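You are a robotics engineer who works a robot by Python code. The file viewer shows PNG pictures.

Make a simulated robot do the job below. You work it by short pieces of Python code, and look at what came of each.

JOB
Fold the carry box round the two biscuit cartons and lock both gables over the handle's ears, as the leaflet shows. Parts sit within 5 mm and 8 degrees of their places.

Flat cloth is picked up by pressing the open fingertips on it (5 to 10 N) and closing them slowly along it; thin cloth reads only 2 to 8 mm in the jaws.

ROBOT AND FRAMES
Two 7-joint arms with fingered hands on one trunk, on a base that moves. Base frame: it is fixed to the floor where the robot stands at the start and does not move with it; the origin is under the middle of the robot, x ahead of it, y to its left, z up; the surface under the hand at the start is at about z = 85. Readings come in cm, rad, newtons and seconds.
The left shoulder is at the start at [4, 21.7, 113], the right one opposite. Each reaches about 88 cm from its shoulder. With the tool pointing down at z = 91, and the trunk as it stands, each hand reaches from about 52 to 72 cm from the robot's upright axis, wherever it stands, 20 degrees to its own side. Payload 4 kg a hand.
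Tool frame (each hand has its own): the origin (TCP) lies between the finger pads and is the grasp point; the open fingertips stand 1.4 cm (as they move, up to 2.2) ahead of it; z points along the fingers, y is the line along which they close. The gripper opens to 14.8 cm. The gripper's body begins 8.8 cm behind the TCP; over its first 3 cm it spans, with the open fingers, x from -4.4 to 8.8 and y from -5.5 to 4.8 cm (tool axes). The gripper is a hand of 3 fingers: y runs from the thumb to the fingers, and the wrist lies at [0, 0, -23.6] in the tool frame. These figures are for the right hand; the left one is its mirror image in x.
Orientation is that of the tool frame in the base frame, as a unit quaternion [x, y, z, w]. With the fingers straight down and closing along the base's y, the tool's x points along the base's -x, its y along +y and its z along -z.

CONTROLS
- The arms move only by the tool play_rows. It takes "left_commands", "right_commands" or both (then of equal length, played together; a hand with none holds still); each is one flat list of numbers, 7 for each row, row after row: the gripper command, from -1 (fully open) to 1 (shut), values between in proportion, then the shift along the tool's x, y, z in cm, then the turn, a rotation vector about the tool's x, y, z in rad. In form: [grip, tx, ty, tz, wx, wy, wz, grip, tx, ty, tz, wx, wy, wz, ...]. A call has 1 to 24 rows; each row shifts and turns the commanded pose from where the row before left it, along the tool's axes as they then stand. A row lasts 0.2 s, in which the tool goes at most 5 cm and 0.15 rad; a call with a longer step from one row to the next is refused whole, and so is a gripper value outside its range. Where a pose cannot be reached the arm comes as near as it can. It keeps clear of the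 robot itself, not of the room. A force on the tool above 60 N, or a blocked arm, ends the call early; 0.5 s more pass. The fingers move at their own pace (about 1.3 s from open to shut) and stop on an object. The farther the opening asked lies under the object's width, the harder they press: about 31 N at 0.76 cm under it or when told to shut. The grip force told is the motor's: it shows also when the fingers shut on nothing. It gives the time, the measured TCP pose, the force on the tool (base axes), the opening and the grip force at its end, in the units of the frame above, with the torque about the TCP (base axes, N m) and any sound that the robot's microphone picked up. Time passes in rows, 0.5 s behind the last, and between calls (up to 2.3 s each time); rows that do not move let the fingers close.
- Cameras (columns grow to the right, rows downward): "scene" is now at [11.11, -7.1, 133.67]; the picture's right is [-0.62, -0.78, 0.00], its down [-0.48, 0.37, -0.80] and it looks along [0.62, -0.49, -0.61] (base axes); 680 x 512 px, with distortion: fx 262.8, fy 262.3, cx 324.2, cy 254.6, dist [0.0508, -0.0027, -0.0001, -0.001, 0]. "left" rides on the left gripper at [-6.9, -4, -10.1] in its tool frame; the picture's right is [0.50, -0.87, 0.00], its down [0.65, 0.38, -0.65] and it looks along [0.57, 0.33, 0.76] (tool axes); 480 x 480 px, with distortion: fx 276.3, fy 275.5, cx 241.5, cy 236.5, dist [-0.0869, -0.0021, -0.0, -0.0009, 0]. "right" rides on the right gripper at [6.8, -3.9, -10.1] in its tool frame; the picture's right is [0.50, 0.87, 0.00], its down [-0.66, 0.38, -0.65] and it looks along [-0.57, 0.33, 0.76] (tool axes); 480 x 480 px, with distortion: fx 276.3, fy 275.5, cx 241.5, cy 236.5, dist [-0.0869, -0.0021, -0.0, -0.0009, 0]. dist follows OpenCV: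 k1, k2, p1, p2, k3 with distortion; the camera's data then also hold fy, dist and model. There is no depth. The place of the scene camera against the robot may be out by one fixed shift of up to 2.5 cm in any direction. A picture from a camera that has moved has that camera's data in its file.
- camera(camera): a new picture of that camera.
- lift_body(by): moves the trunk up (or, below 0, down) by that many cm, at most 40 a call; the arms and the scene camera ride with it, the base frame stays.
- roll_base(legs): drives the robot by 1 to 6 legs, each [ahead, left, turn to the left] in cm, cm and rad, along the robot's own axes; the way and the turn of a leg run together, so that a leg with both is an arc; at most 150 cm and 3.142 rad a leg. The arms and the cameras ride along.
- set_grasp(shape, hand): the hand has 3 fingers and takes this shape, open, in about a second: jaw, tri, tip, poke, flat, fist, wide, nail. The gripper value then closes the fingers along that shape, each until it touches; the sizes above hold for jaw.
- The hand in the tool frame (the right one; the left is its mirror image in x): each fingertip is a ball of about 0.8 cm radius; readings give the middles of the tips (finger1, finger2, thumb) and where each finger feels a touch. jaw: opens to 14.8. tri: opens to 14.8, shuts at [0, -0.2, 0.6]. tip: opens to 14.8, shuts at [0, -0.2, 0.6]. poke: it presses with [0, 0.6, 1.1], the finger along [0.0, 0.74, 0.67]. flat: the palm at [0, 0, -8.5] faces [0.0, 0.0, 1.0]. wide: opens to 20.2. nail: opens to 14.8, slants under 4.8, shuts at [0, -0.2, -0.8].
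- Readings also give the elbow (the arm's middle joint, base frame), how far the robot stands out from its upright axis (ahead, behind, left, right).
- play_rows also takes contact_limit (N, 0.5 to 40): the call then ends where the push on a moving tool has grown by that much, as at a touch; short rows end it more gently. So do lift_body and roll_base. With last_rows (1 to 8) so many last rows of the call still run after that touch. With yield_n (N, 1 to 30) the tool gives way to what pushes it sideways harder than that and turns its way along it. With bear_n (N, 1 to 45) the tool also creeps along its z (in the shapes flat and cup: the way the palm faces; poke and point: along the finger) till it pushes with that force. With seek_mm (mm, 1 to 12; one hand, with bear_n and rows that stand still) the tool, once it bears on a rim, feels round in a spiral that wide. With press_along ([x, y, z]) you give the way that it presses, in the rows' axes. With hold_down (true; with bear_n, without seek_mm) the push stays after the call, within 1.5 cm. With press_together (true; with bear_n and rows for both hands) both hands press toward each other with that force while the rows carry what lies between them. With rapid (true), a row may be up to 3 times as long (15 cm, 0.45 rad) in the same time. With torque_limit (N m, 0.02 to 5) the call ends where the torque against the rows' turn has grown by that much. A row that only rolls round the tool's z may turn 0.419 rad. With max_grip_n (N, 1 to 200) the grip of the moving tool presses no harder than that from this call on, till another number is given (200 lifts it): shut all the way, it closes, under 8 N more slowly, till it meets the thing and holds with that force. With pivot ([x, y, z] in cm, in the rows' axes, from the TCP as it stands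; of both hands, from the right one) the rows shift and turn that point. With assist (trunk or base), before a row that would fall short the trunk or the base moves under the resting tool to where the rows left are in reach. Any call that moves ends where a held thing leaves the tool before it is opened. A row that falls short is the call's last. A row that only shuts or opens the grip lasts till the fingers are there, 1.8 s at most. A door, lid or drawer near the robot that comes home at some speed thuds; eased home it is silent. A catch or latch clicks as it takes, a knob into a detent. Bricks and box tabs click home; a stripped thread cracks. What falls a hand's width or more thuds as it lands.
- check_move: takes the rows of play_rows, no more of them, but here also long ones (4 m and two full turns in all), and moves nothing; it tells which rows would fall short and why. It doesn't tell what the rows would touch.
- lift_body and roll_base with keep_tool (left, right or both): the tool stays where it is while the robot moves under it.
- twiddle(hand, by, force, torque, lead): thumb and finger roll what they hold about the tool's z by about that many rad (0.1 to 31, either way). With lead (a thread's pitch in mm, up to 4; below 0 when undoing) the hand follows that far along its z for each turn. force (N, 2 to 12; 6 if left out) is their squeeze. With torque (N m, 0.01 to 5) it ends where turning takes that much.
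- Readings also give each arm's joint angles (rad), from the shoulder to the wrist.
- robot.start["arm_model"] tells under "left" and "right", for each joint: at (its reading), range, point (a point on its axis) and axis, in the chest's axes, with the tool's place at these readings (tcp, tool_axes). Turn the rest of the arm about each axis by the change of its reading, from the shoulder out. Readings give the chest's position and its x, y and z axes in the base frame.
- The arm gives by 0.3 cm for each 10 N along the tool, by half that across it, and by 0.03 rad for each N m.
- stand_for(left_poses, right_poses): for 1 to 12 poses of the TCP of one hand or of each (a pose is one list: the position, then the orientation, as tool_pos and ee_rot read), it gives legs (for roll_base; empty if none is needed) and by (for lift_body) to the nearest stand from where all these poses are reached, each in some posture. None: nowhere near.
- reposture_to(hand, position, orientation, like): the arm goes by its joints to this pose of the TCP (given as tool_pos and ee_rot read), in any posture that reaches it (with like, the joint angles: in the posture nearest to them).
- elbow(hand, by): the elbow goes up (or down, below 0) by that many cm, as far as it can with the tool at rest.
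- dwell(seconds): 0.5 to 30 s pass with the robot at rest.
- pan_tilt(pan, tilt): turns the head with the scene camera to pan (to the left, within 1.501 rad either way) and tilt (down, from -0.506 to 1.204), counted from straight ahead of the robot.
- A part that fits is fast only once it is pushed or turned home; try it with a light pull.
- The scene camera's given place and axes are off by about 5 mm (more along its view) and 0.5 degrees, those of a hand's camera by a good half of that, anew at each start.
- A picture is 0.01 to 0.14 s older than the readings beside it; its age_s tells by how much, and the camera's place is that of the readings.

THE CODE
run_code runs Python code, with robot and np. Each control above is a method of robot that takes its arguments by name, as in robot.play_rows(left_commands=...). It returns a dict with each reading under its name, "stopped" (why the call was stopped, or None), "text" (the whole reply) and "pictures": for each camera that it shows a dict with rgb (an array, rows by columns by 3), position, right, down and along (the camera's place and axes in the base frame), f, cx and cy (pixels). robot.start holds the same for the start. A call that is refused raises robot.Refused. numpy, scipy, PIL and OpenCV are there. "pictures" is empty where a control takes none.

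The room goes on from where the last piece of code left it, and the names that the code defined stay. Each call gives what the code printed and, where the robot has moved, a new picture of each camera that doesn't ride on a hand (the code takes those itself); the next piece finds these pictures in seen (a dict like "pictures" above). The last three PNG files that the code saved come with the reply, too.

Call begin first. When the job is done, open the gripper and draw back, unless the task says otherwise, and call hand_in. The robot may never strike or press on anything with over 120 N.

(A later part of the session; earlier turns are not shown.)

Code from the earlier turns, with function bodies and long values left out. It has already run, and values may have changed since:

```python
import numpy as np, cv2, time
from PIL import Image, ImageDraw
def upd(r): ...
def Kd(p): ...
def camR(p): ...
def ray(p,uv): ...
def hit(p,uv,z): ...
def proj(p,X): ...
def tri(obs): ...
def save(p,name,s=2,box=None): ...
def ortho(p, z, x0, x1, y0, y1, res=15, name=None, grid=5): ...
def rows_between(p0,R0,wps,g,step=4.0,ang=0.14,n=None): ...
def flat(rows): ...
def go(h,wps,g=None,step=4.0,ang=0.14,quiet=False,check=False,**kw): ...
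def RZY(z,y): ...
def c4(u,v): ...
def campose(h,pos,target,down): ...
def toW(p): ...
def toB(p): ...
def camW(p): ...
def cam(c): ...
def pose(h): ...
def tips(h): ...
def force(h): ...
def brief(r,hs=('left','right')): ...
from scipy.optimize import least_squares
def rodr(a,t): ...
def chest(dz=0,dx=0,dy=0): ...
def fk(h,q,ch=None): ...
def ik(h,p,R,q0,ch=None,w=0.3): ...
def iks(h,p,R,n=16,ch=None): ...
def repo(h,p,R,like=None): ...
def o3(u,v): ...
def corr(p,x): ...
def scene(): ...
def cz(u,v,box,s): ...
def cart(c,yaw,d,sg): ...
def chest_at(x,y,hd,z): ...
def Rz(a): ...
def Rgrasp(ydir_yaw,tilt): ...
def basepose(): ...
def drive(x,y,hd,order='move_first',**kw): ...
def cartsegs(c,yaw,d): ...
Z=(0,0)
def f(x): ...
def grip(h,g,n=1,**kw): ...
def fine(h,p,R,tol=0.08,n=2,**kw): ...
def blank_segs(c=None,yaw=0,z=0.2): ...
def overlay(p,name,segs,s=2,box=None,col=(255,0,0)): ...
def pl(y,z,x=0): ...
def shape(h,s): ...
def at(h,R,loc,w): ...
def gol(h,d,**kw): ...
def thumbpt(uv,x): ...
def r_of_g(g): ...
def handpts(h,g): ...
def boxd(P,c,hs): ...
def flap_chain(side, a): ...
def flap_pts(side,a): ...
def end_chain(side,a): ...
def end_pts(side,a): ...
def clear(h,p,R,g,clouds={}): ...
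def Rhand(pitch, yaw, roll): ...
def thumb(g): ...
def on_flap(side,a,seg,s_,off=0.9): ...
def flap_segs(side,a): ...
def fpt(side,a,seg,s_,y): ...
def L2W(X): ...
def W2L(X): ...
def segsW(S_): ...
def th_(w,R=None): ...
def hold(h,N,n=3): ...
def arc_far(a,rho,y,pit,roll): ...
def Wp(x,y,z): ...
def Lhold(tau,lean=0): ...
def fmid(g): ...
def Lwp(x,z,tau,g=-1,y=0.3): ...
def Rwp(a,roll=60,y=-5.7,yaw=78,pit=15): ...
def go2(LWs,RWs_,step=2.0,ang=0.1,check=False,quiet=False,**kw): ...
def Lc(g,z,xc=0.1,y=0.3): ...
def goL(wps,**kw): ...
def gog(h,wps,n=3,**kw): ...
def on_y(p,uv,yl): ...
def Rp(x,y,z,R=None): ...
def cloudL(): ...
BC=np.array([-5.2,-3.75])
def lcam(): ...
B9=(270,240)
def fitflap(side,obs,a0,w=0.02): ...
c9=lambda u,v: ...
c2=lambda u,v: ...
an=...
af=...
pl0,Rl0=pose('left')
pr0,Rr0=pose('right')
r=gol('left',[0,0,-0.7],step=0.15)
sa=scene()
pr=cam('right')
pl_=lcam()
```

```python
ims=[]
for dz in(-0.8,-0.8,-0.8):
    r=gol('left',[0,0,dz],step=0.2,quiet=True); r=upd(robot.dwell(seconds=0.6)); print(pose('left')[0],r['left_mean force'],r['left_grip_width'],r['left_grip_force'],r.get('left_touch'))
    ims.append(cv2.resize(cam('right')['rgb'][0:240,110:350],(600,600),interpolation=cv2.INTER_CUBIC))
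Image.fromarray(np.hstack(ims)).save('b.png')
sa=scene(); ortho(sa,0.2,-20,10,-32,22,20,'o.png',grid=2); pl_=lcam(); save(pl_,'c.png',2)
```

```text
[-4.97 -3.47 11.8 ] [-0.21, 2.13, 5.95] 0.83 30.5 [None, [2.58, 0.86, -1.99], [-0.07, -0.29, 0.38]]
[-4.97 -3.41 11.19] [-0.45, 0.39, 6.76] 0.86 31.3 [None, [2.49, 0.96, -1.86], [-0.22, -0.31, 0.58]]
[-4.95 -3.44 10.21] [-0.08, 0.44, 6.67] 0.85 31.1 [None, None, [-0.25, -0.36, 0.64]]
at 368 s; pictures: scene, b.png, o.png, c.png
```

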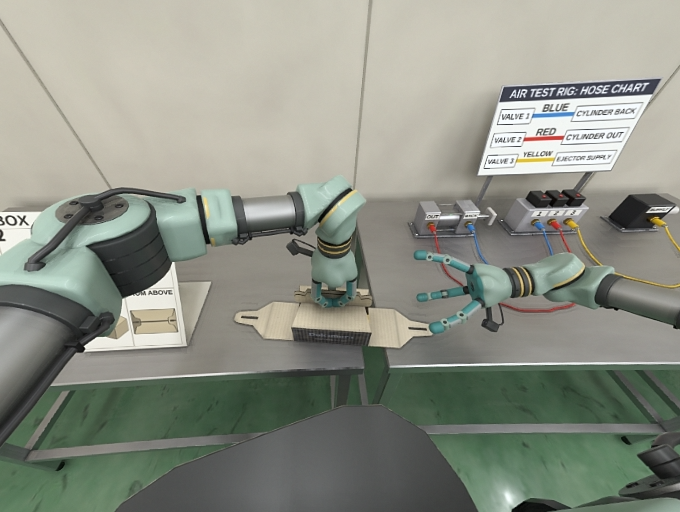

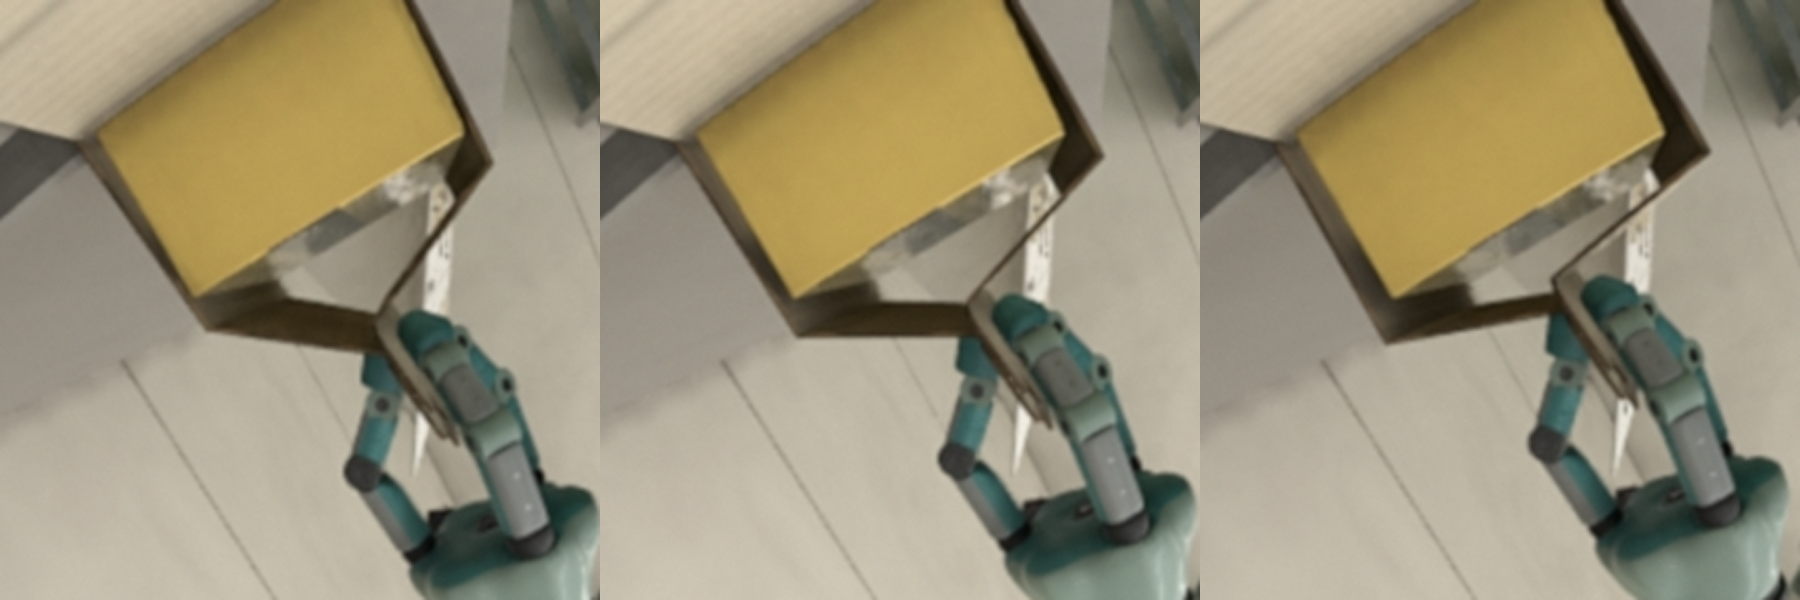

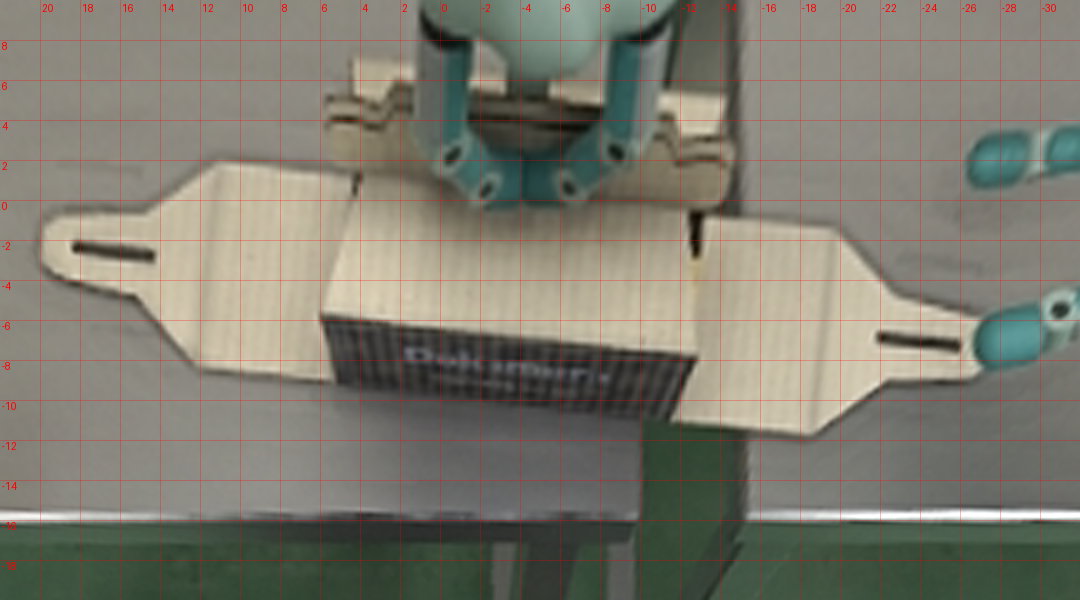

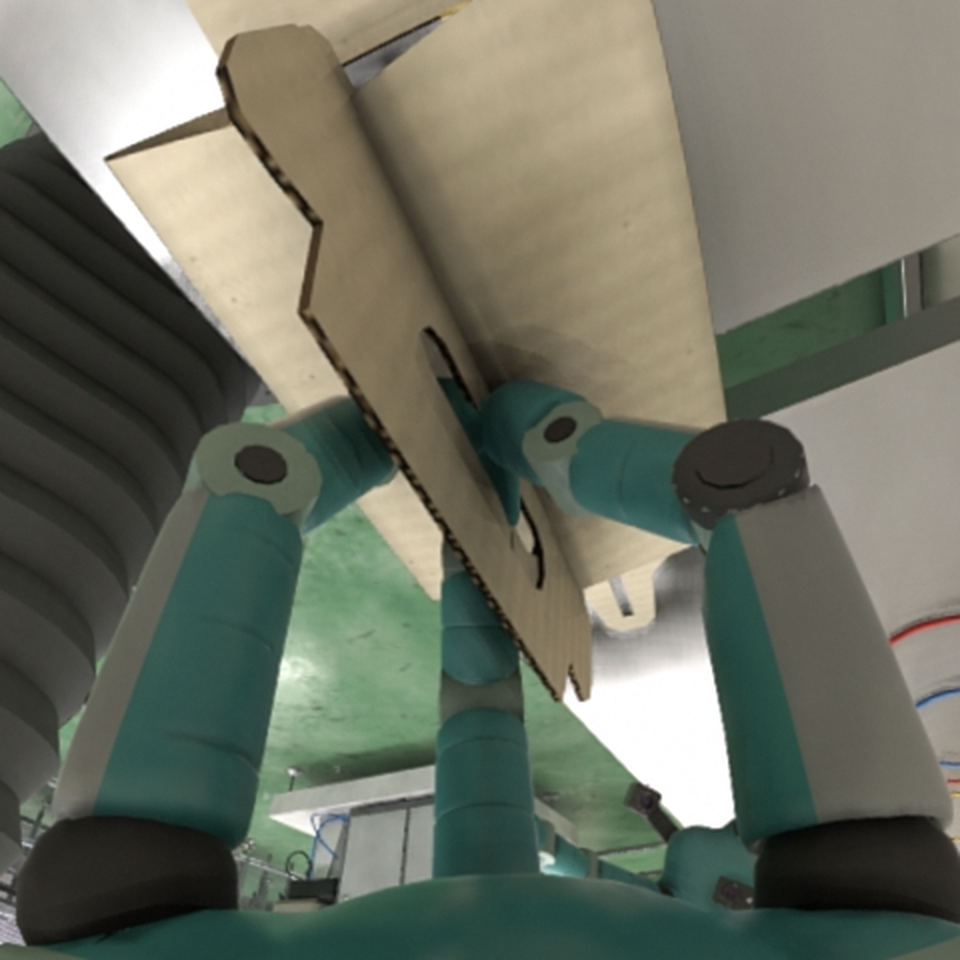

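```python
BC=np.array([-4.75,-3.6]); BY=-0.114
pr=cam('right'); save(pr,'b.png',6,(120,0,340,200))
B5=(110,0)
for nm,uv,yl in(('far base',(80,143),-8.42),('far roofcr',(188,342),-8.42),('far hcr',(362,312),-7.2),('near roofcr',(508,152),-8.42),('near hcr',(354,279),-7.2),('cart far top',(193,297),-8.0),('cart near top',(465,131),-8.0),('cart far bot',(98,132),-8.0),('top',(441,398),-5.4)):
    print(nm,on_y(pr,cz(*uv,B5,2.5),yl))
print(W2L(tips('left')))
```

```text
far base [ 5.02 -8.42  0.3 ]
far roofcr [ 5.32 -8.42  6.98]
far hcr [ 0.   -7.2   8.95]
near roofcr [-5.92 -8.42  6.96]
near hcr [-0.26 -7.2   7.92]
cart far top [ 4.52 -8.    5.85]
cart near top [-5.13 -8.    5.84]
cart far bot [ 4.47 -8.    0.22]
top [-0.98 -5.4  13.03]
[[-0.8   0.69  9.78]
 [-0.82 -0.35 10.04]
 [ 0.33  0.27  9.94]]
at 368 s; pictures: b.png
```

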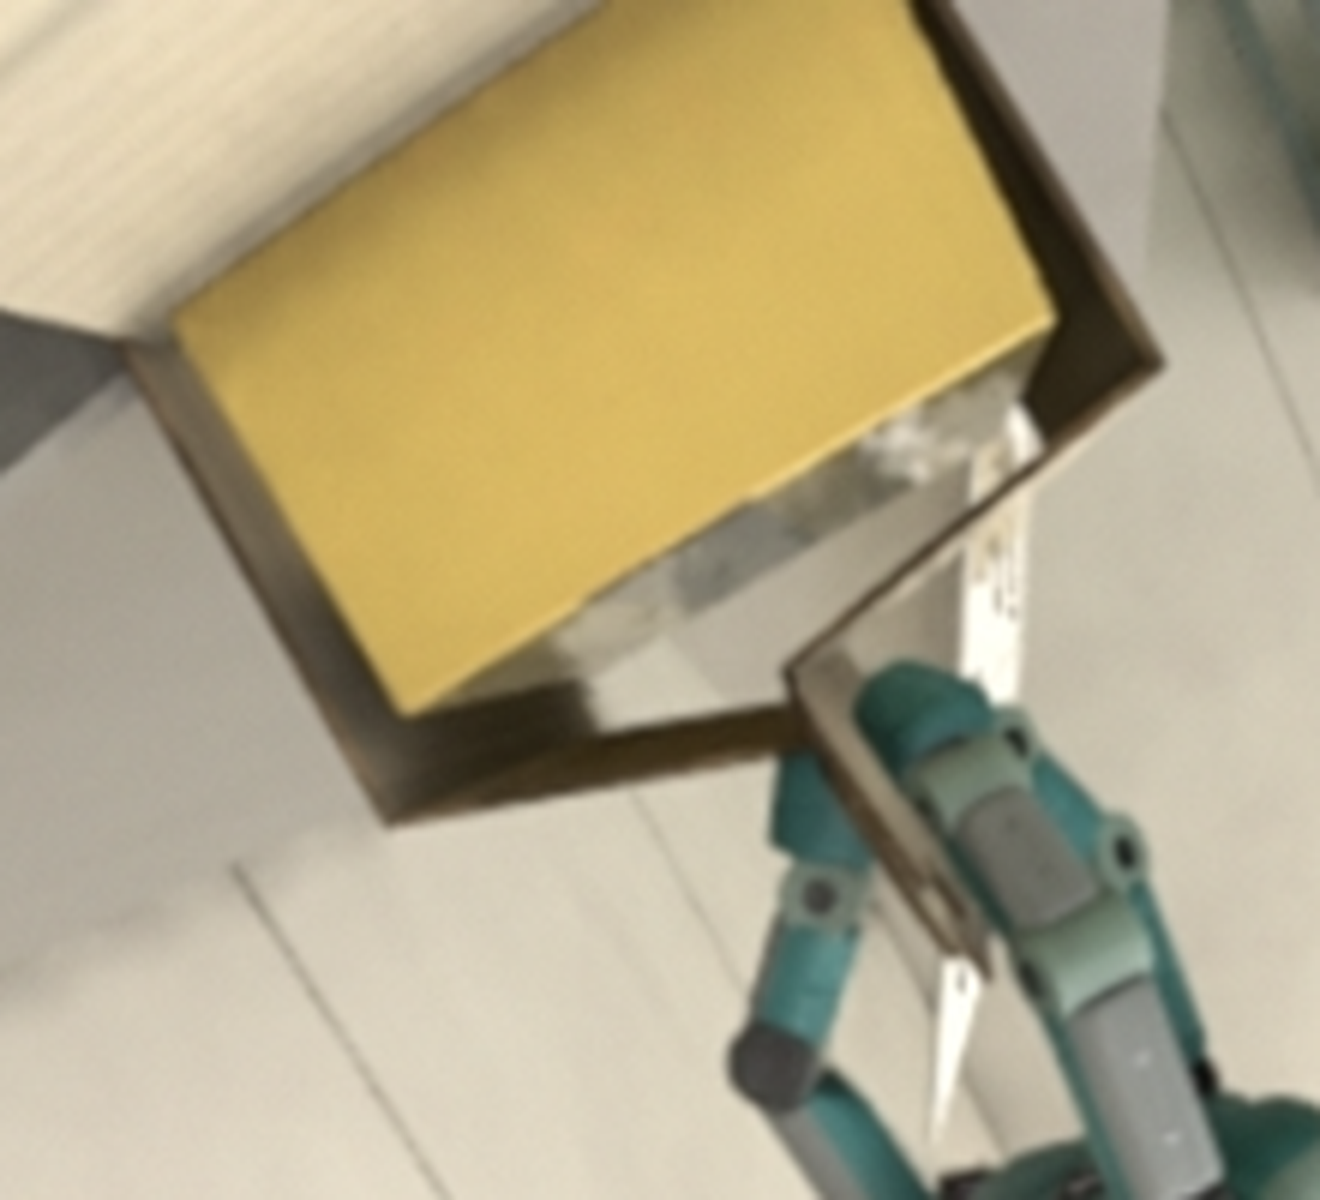

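```python
ims=[]
for dz in(0.8,0.6,0.5):
    r=gol('left',[0,0,dz],step=0.2,quiet=True); r=upd(robot.dwell(seconds=1.0)); print(pose('left')[0],r['left_mean force'],r['left_grip_width'],r['left_grip_force'],r.get('left_touch'))
    ims.append(cv2.resize(cam('right')['rgb'][0:240,110:350],(600,600),interpolation=cv2.INTER_CUBIC))
Image.fromarray(np.hstack(ims)).save('b.png')
```

```text
[-5.02 -3.41 10.82] [-0.07, 0.08, 2.59] 0.81 31.1 [None, [2.45, 0.87, -1.73], [-0.13, -0.24, 0.5]]
[-4.99 -3.5  11.6 ] [-0.29, -0.23, 1.08] 0.81 31.1 [None, [2.51, 0.75, -1.74], [-0.09, -0.31, 0.31]]
[-4.86 -3.42 11.78] [0.14, -0.24, -0.78] 0.81 30.9 [None, None, [-0.12, -0.15, 0.33]]
at 374 s; pictures: scene, b.png
```

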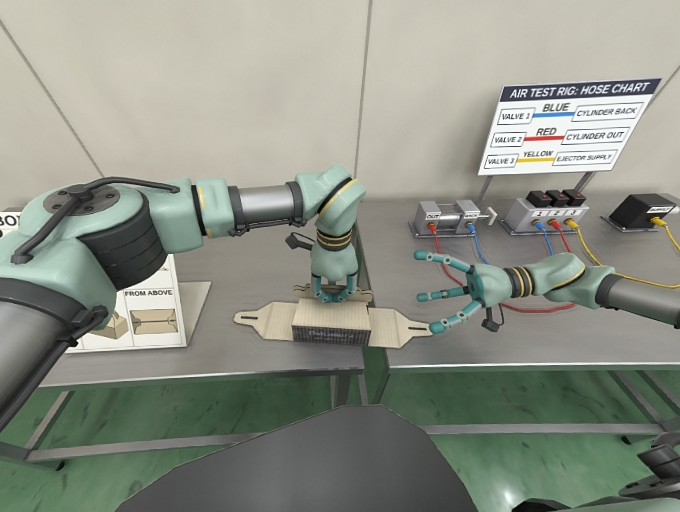

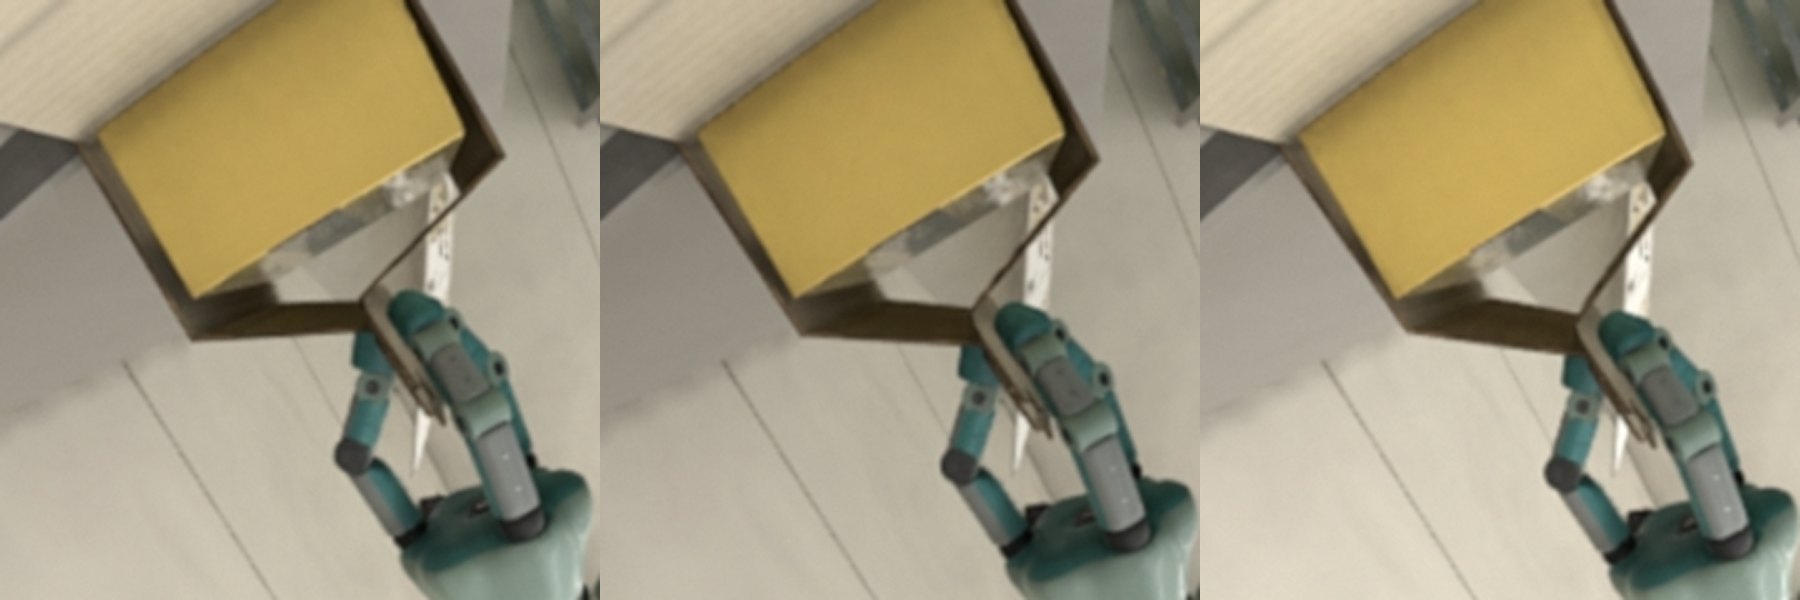

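```python
pl0,Rl0=pose('left')
LOFF=W2L(pl0); LROT=Rz(-BY)*Rl0; print(LOFF,LROT.as_matrix())
def Lbox(c,yaw,dz=0): return (Rz(yaw).apply([LOFF[0],LOFF[1],0])+[c[0],c[1],11.7+dz],Rz(yaw)*LROT,1)
go('left',[(pl0+[0,0,3.5],Rl0)],step=0.5,quiet=True)
go('left',[Lbox([-4.5,-2.0],0,3.5)],step=0.5,ang=0.02)
BC=np.array([-4.5,-2.0]); BY=0.0
GE=-0.3
def Re(y,z,pit=22,g=GE,x=0,side=-1): R=Rz(BY)*Rhand(pit,90,0); return (at('right',R,thumb(g),Wp(x,y,z)),R,g)
print(clear('right',*Re(-21.3,1.5)[:2],GE))
gol('right',[0,-8,3],quiet=True)
go('right',[Re(-28,6),Re(-27,1.6)],step=2,ang=0.12); print(W2L(tips('right')))
sa=scene(); save(sa,'a.png',5,(220,220,500,400)); save(cam('right'),'b.png',2)
```

```text
[-0.13  0.16 11.78] [[ 0.14 -0.99 -0.01]
 [-0.99 -0.14 -0.  ]
 [ 0.    0.01 -1.  ]]
t=377.2 stopped=None
 left p=[-4.59 -1.91 15.2 ] z=[-0.01 -0.   -1.  ] y=[-0.99 -0.14  0.01] F=[ 0.46  0.43 -2.1 ] w=0.81 g=30.7
  left_touch: [None, [2.42, 0.82, -1.74], [-0.13, -0.2, 0.36]]
 | T2 th2 0.7
t=380.3 stopped=None
 right p=[ -4.55 -27.48   7.34] z=[ 0.    0.93 -0.37] y=[-0.01  0.37  0.93] F=[0.29 0.57 0.2 ] w=9.59 g=0.1
  left_touch: [None, [2.36, 0.86, -1.68], [-0.1, -0.15, 0.42]]
[[ -4.82 -23.79   9.65]
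 [  4.68 -23.93   9.73]
 [ -0.08 -27.05   1.94]]
at 380 s; pictures: scene, a.png, b.png
```

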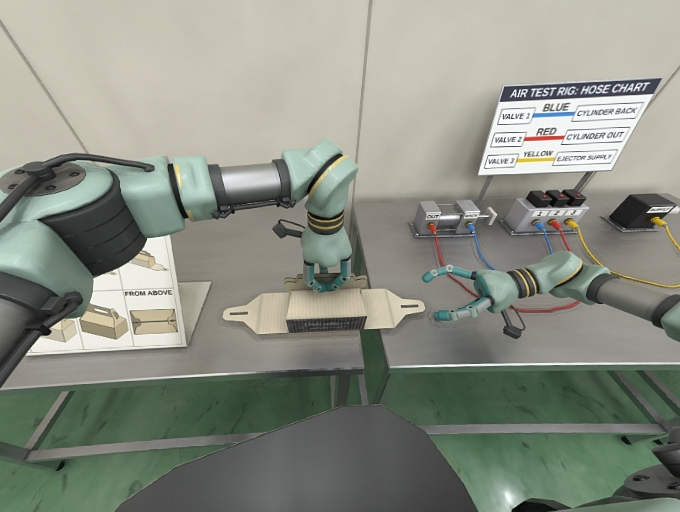

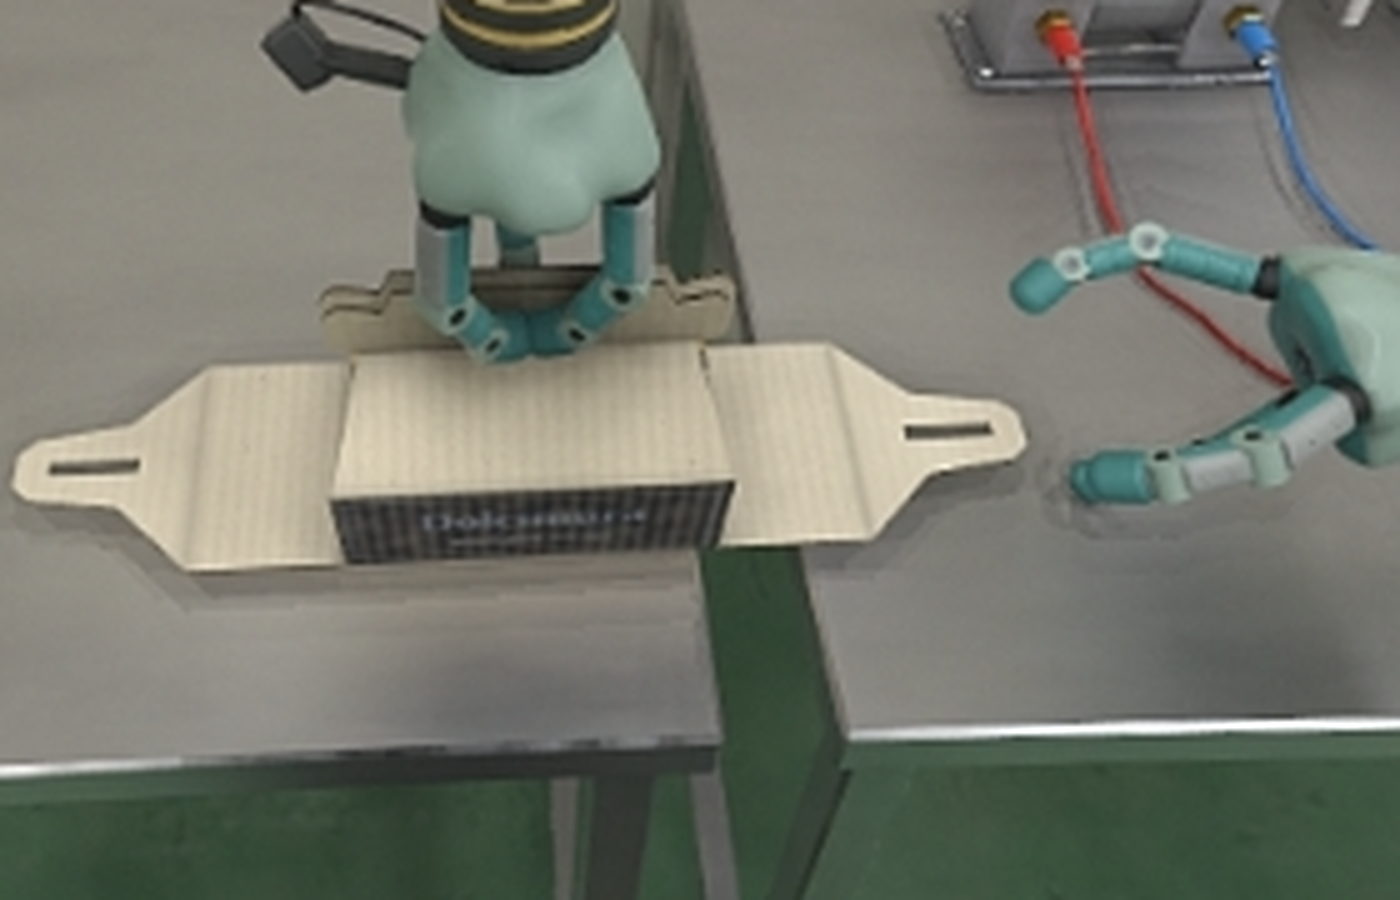

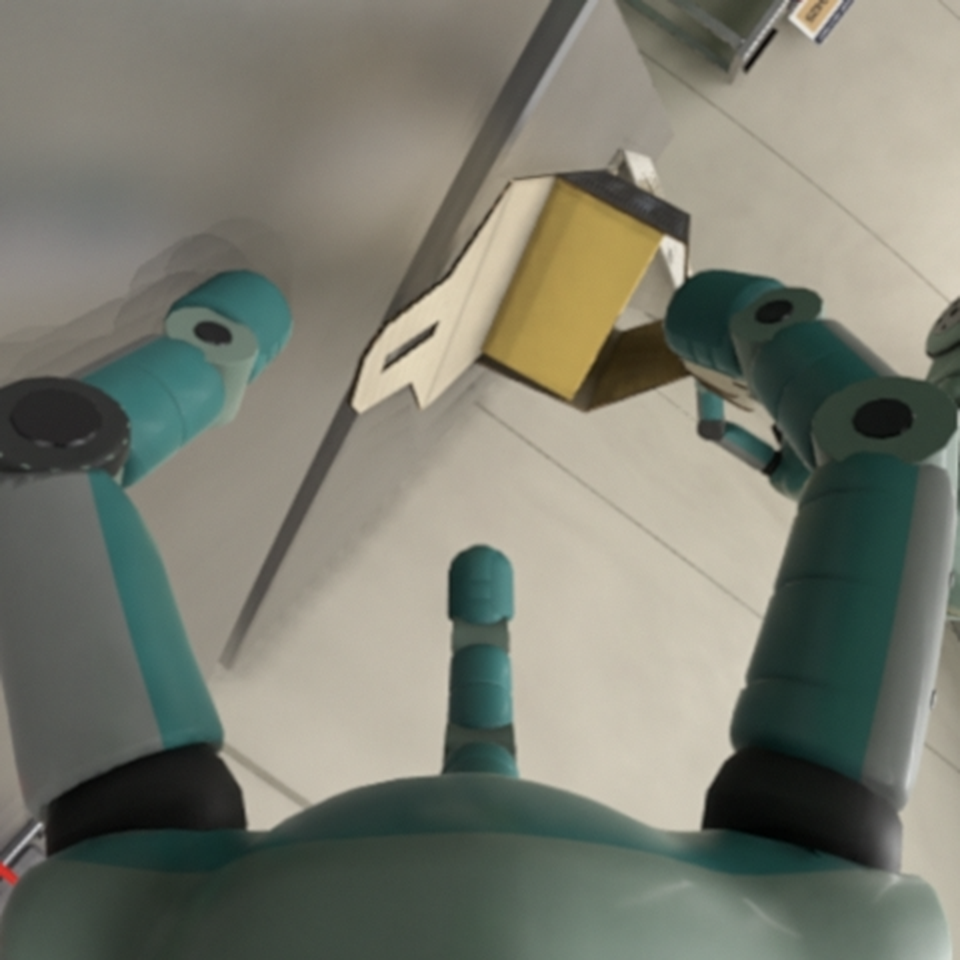

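```python
go('right',[Re(-20.8,1.5)],step=1.0,contact_limit=3,quiet=True); print(W2L(tips('right'))[2])
r=go('left',[Lbox([-4.5,-2.0],0,-0.4)],step=0.4); print(r.get('right_touch'))
save(cam('right'),'a.png',2)
r=go('right',[Re(-20.2,4),Re(-18.5,6.2),Re(-14,6.3)],step=0.7,contact_limit=5); print(W2L(tips('right'))[2])
sa=scene(); save(sa,'c.png',5,(220,220,500,400)); save(cam('right'),'b.png',2)
```

```text
[ -0.06 -20.74   1.4 ]
t=385.5 stopped=None
 left p=[-4.6  -1.92 11.48] z=[-0.01 -0.01 -1.  ] y=[-0.99 -0.14  0.01] F=[0.89 1.18 2.3 ] w=0.81 g=31.1
  left_touch: [None, [2.49, 0.8, -1.79], [-0.02, -0.36, 0.42]]
None
t=390.4 stopped=None
 right p=[ -4.74 -14.5   11.63] z=[-0.    0.92 -0.38] y=[0.   0.38 0.92] F=[0.31 0.03 1.1 ] w=9.64 g=0.1
  left_touch: [None, [2.54, 0.86, -1.75], [-0.12, -0.3, 0.42]]
  right_touch: [None, None, [0.04, -5.04, 0.99]]
[ -0.34 -14.12   6.24]
at 390 s; pictures: scene, a.png, c.png, b.png
```

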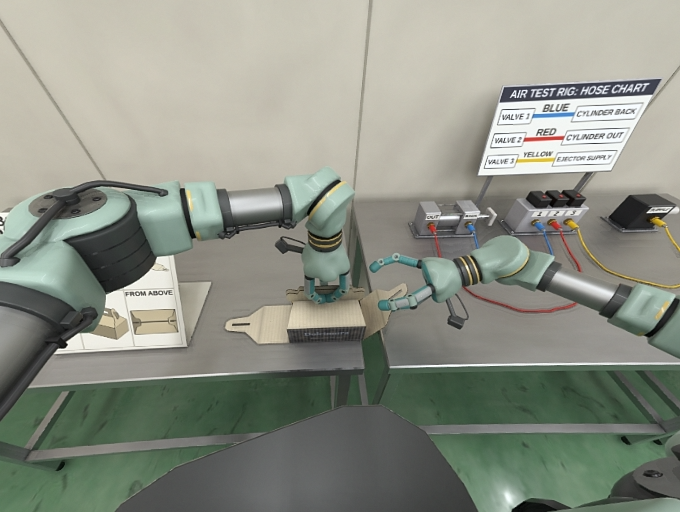

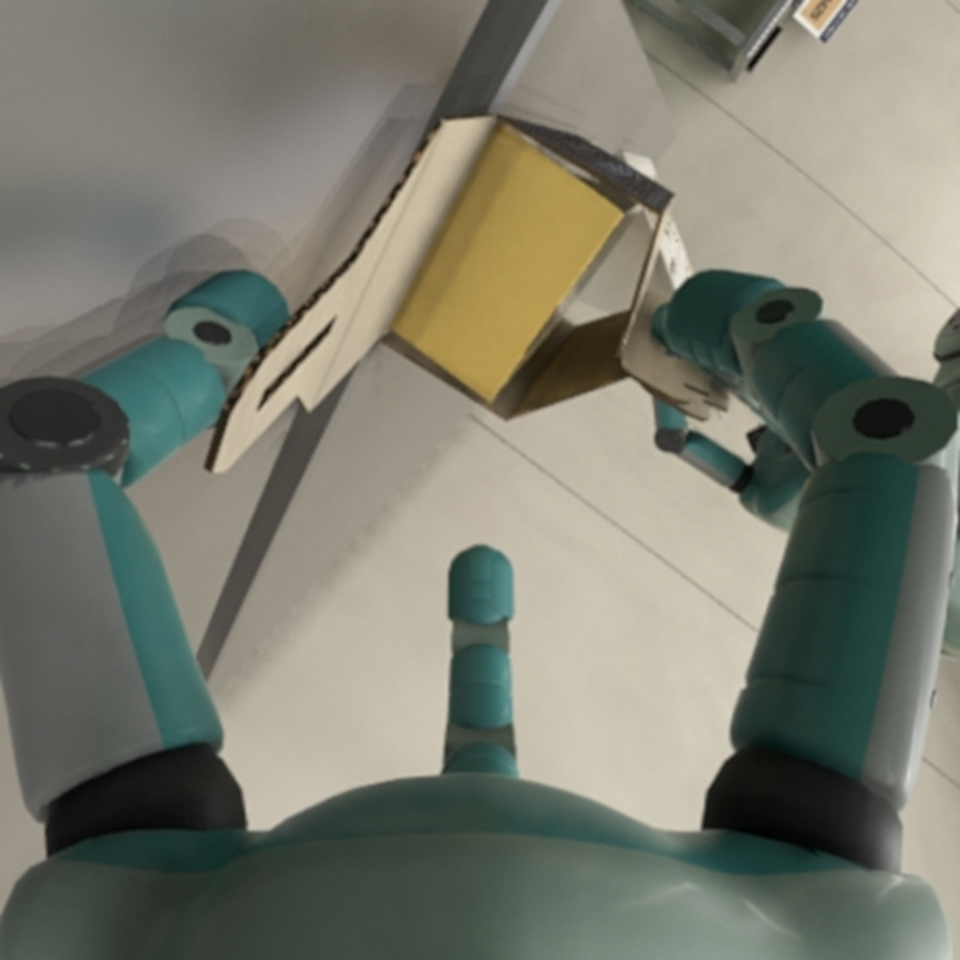

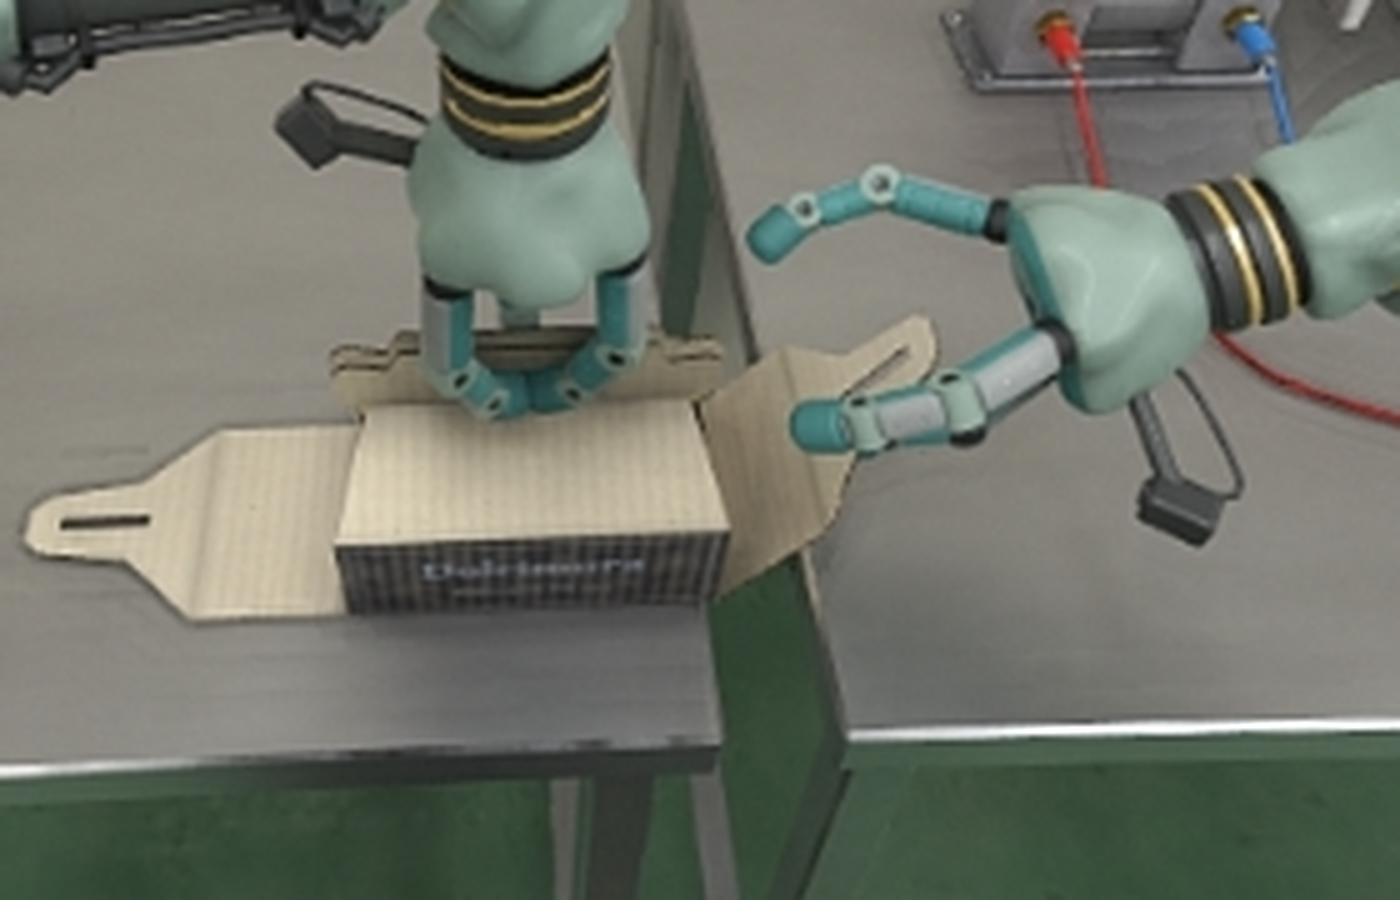

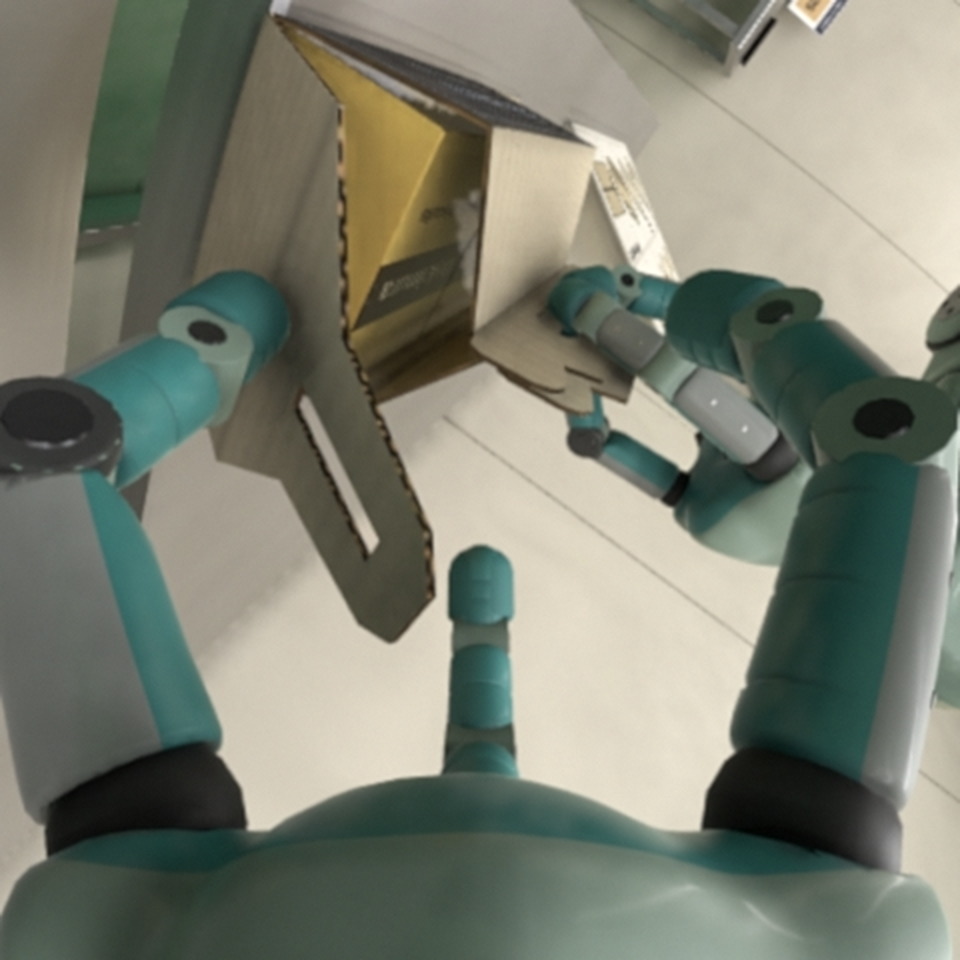

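```python
print(BC,BY)
print(pose('left'),pose('right'))
save(scene(),'a.png',4,(200,200,520,420))
save(cam('right'),'b.png',2)
save(lcam(),'c.png',2)
```

```text
[-4.5 -2. ] 0.0
(array([-4.62, -1.93, 11.47]), Rotation.from_matrix(array([[ 0.14, -0.99, -0.01],
                            [-0.99, -0.14, -0.01],
                            [ 0.01,  0.01, -1.  ]]))) (array([ -4.74, -14.5 ,  11.63]), Rotation.from_matrix(array([[-1.  ,  0.  , -0.  ],
                            [ 0.  ,  0.38,  0.92],
                            [ 0.01,  0.92, -0.38]])))
at 390 s; pictures: a.png, b.png, c.png
```

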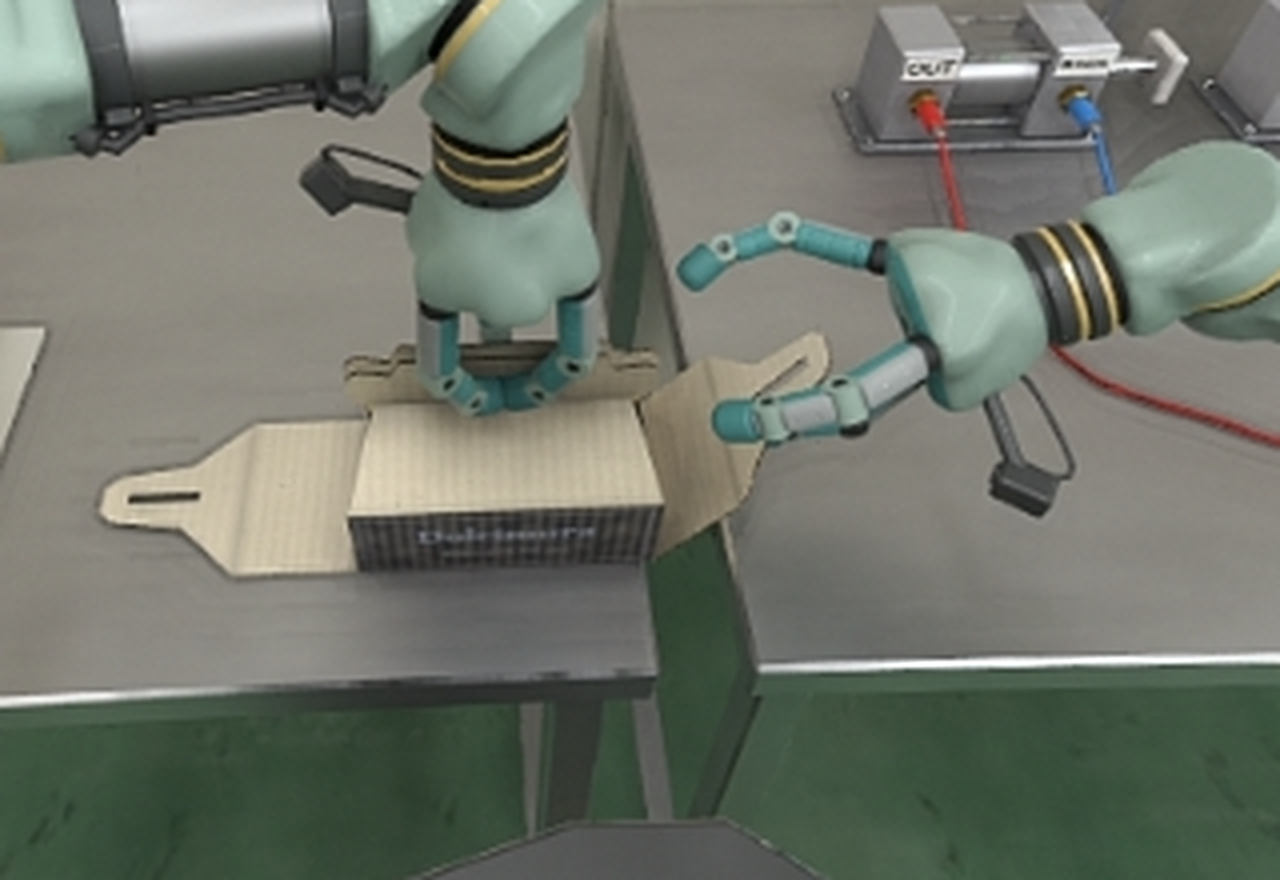

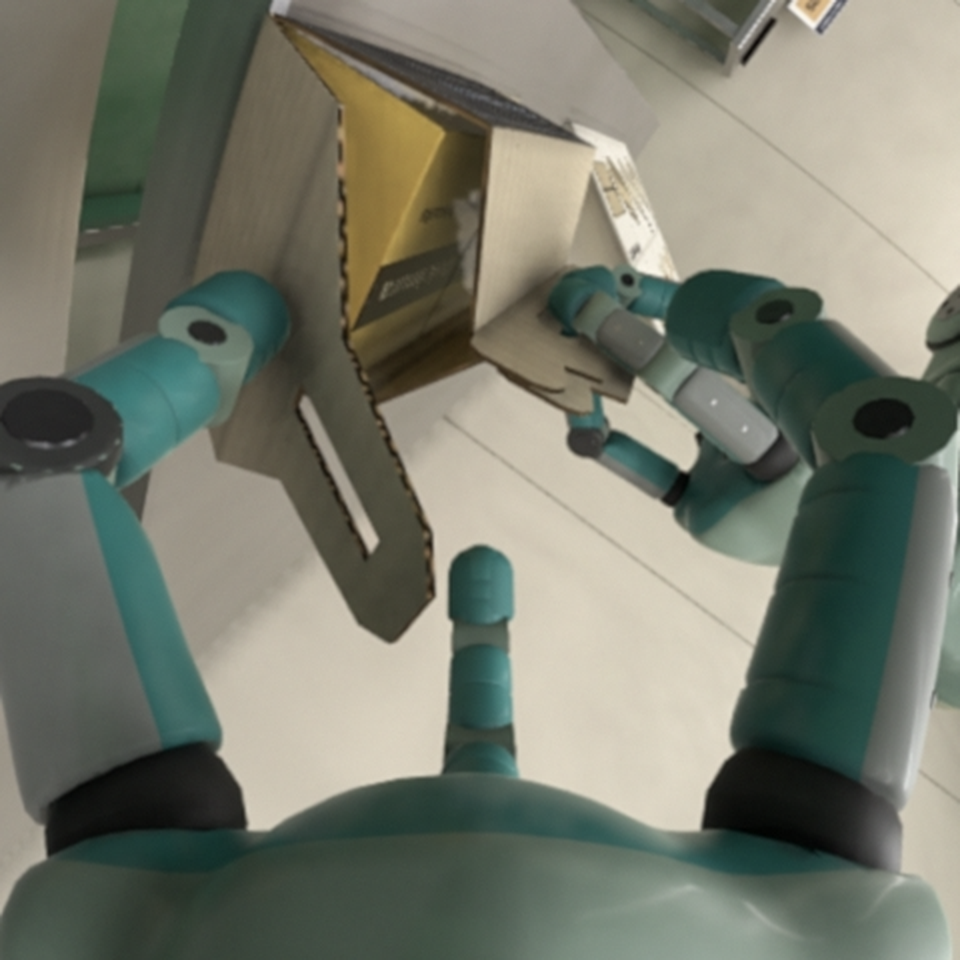

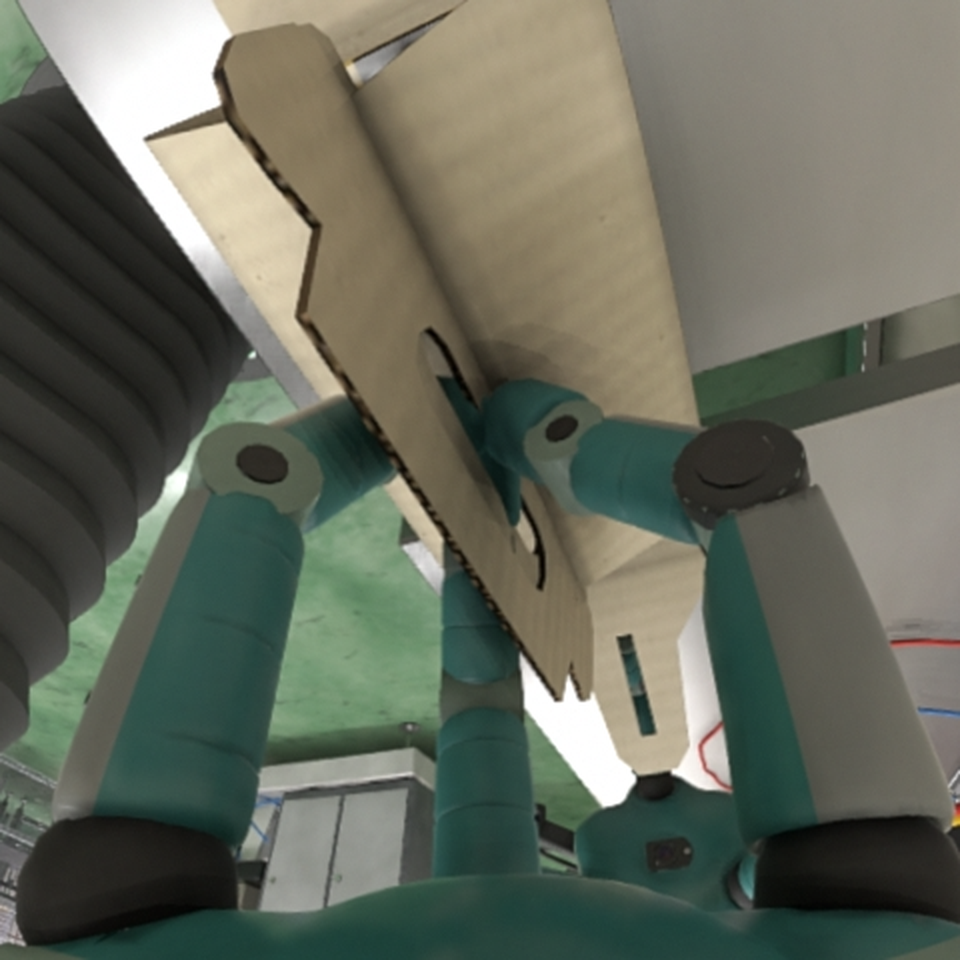

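```python
r=go('right',[Re(-12.0,6.2)],step=0.8)
r=go('right',[Re(-10.3,6.2)],step=0.6,contact_limit=8)
print(force('left'))
save(scene(),'a.png',4,(200,200,520,420))
save(cam('right'),'b.png',2)
```

```text
t=391.6 stopped=None
 right p=[ -4.19 -12.42  11.75] z=[ 0.    0.93 -0.37] y=[-0.    0.37  0.93] F=[ 0.14 -1.03  0.2 ] w=9.66 g=0.1
  left_touch: [None, [2.53, 0.77, -1.8], [-0.06, -0.27, 0.38]]
  right_touch: [None, None, [0.0, -4.99, 1.06]]
t=392.9 stopped=None
 right p=[ -4.55 -10.73  11.5 ] z=[ 0.    0.93 -0.37] y=[-0.    0.37  0.93] F=[ 0.75 -0.43  0.  ] w=9.65 g=0.1
  left_touch: [None, [2.46, 0.84, -1.76], [-0.12, -0.31, 0.43]]
  right_touch: [None, None, [-0.01, -5.25, 1.19]]
[0.72 0.11 2.8 ]
at 393 s; pictures: scene, a.png, b.png
```

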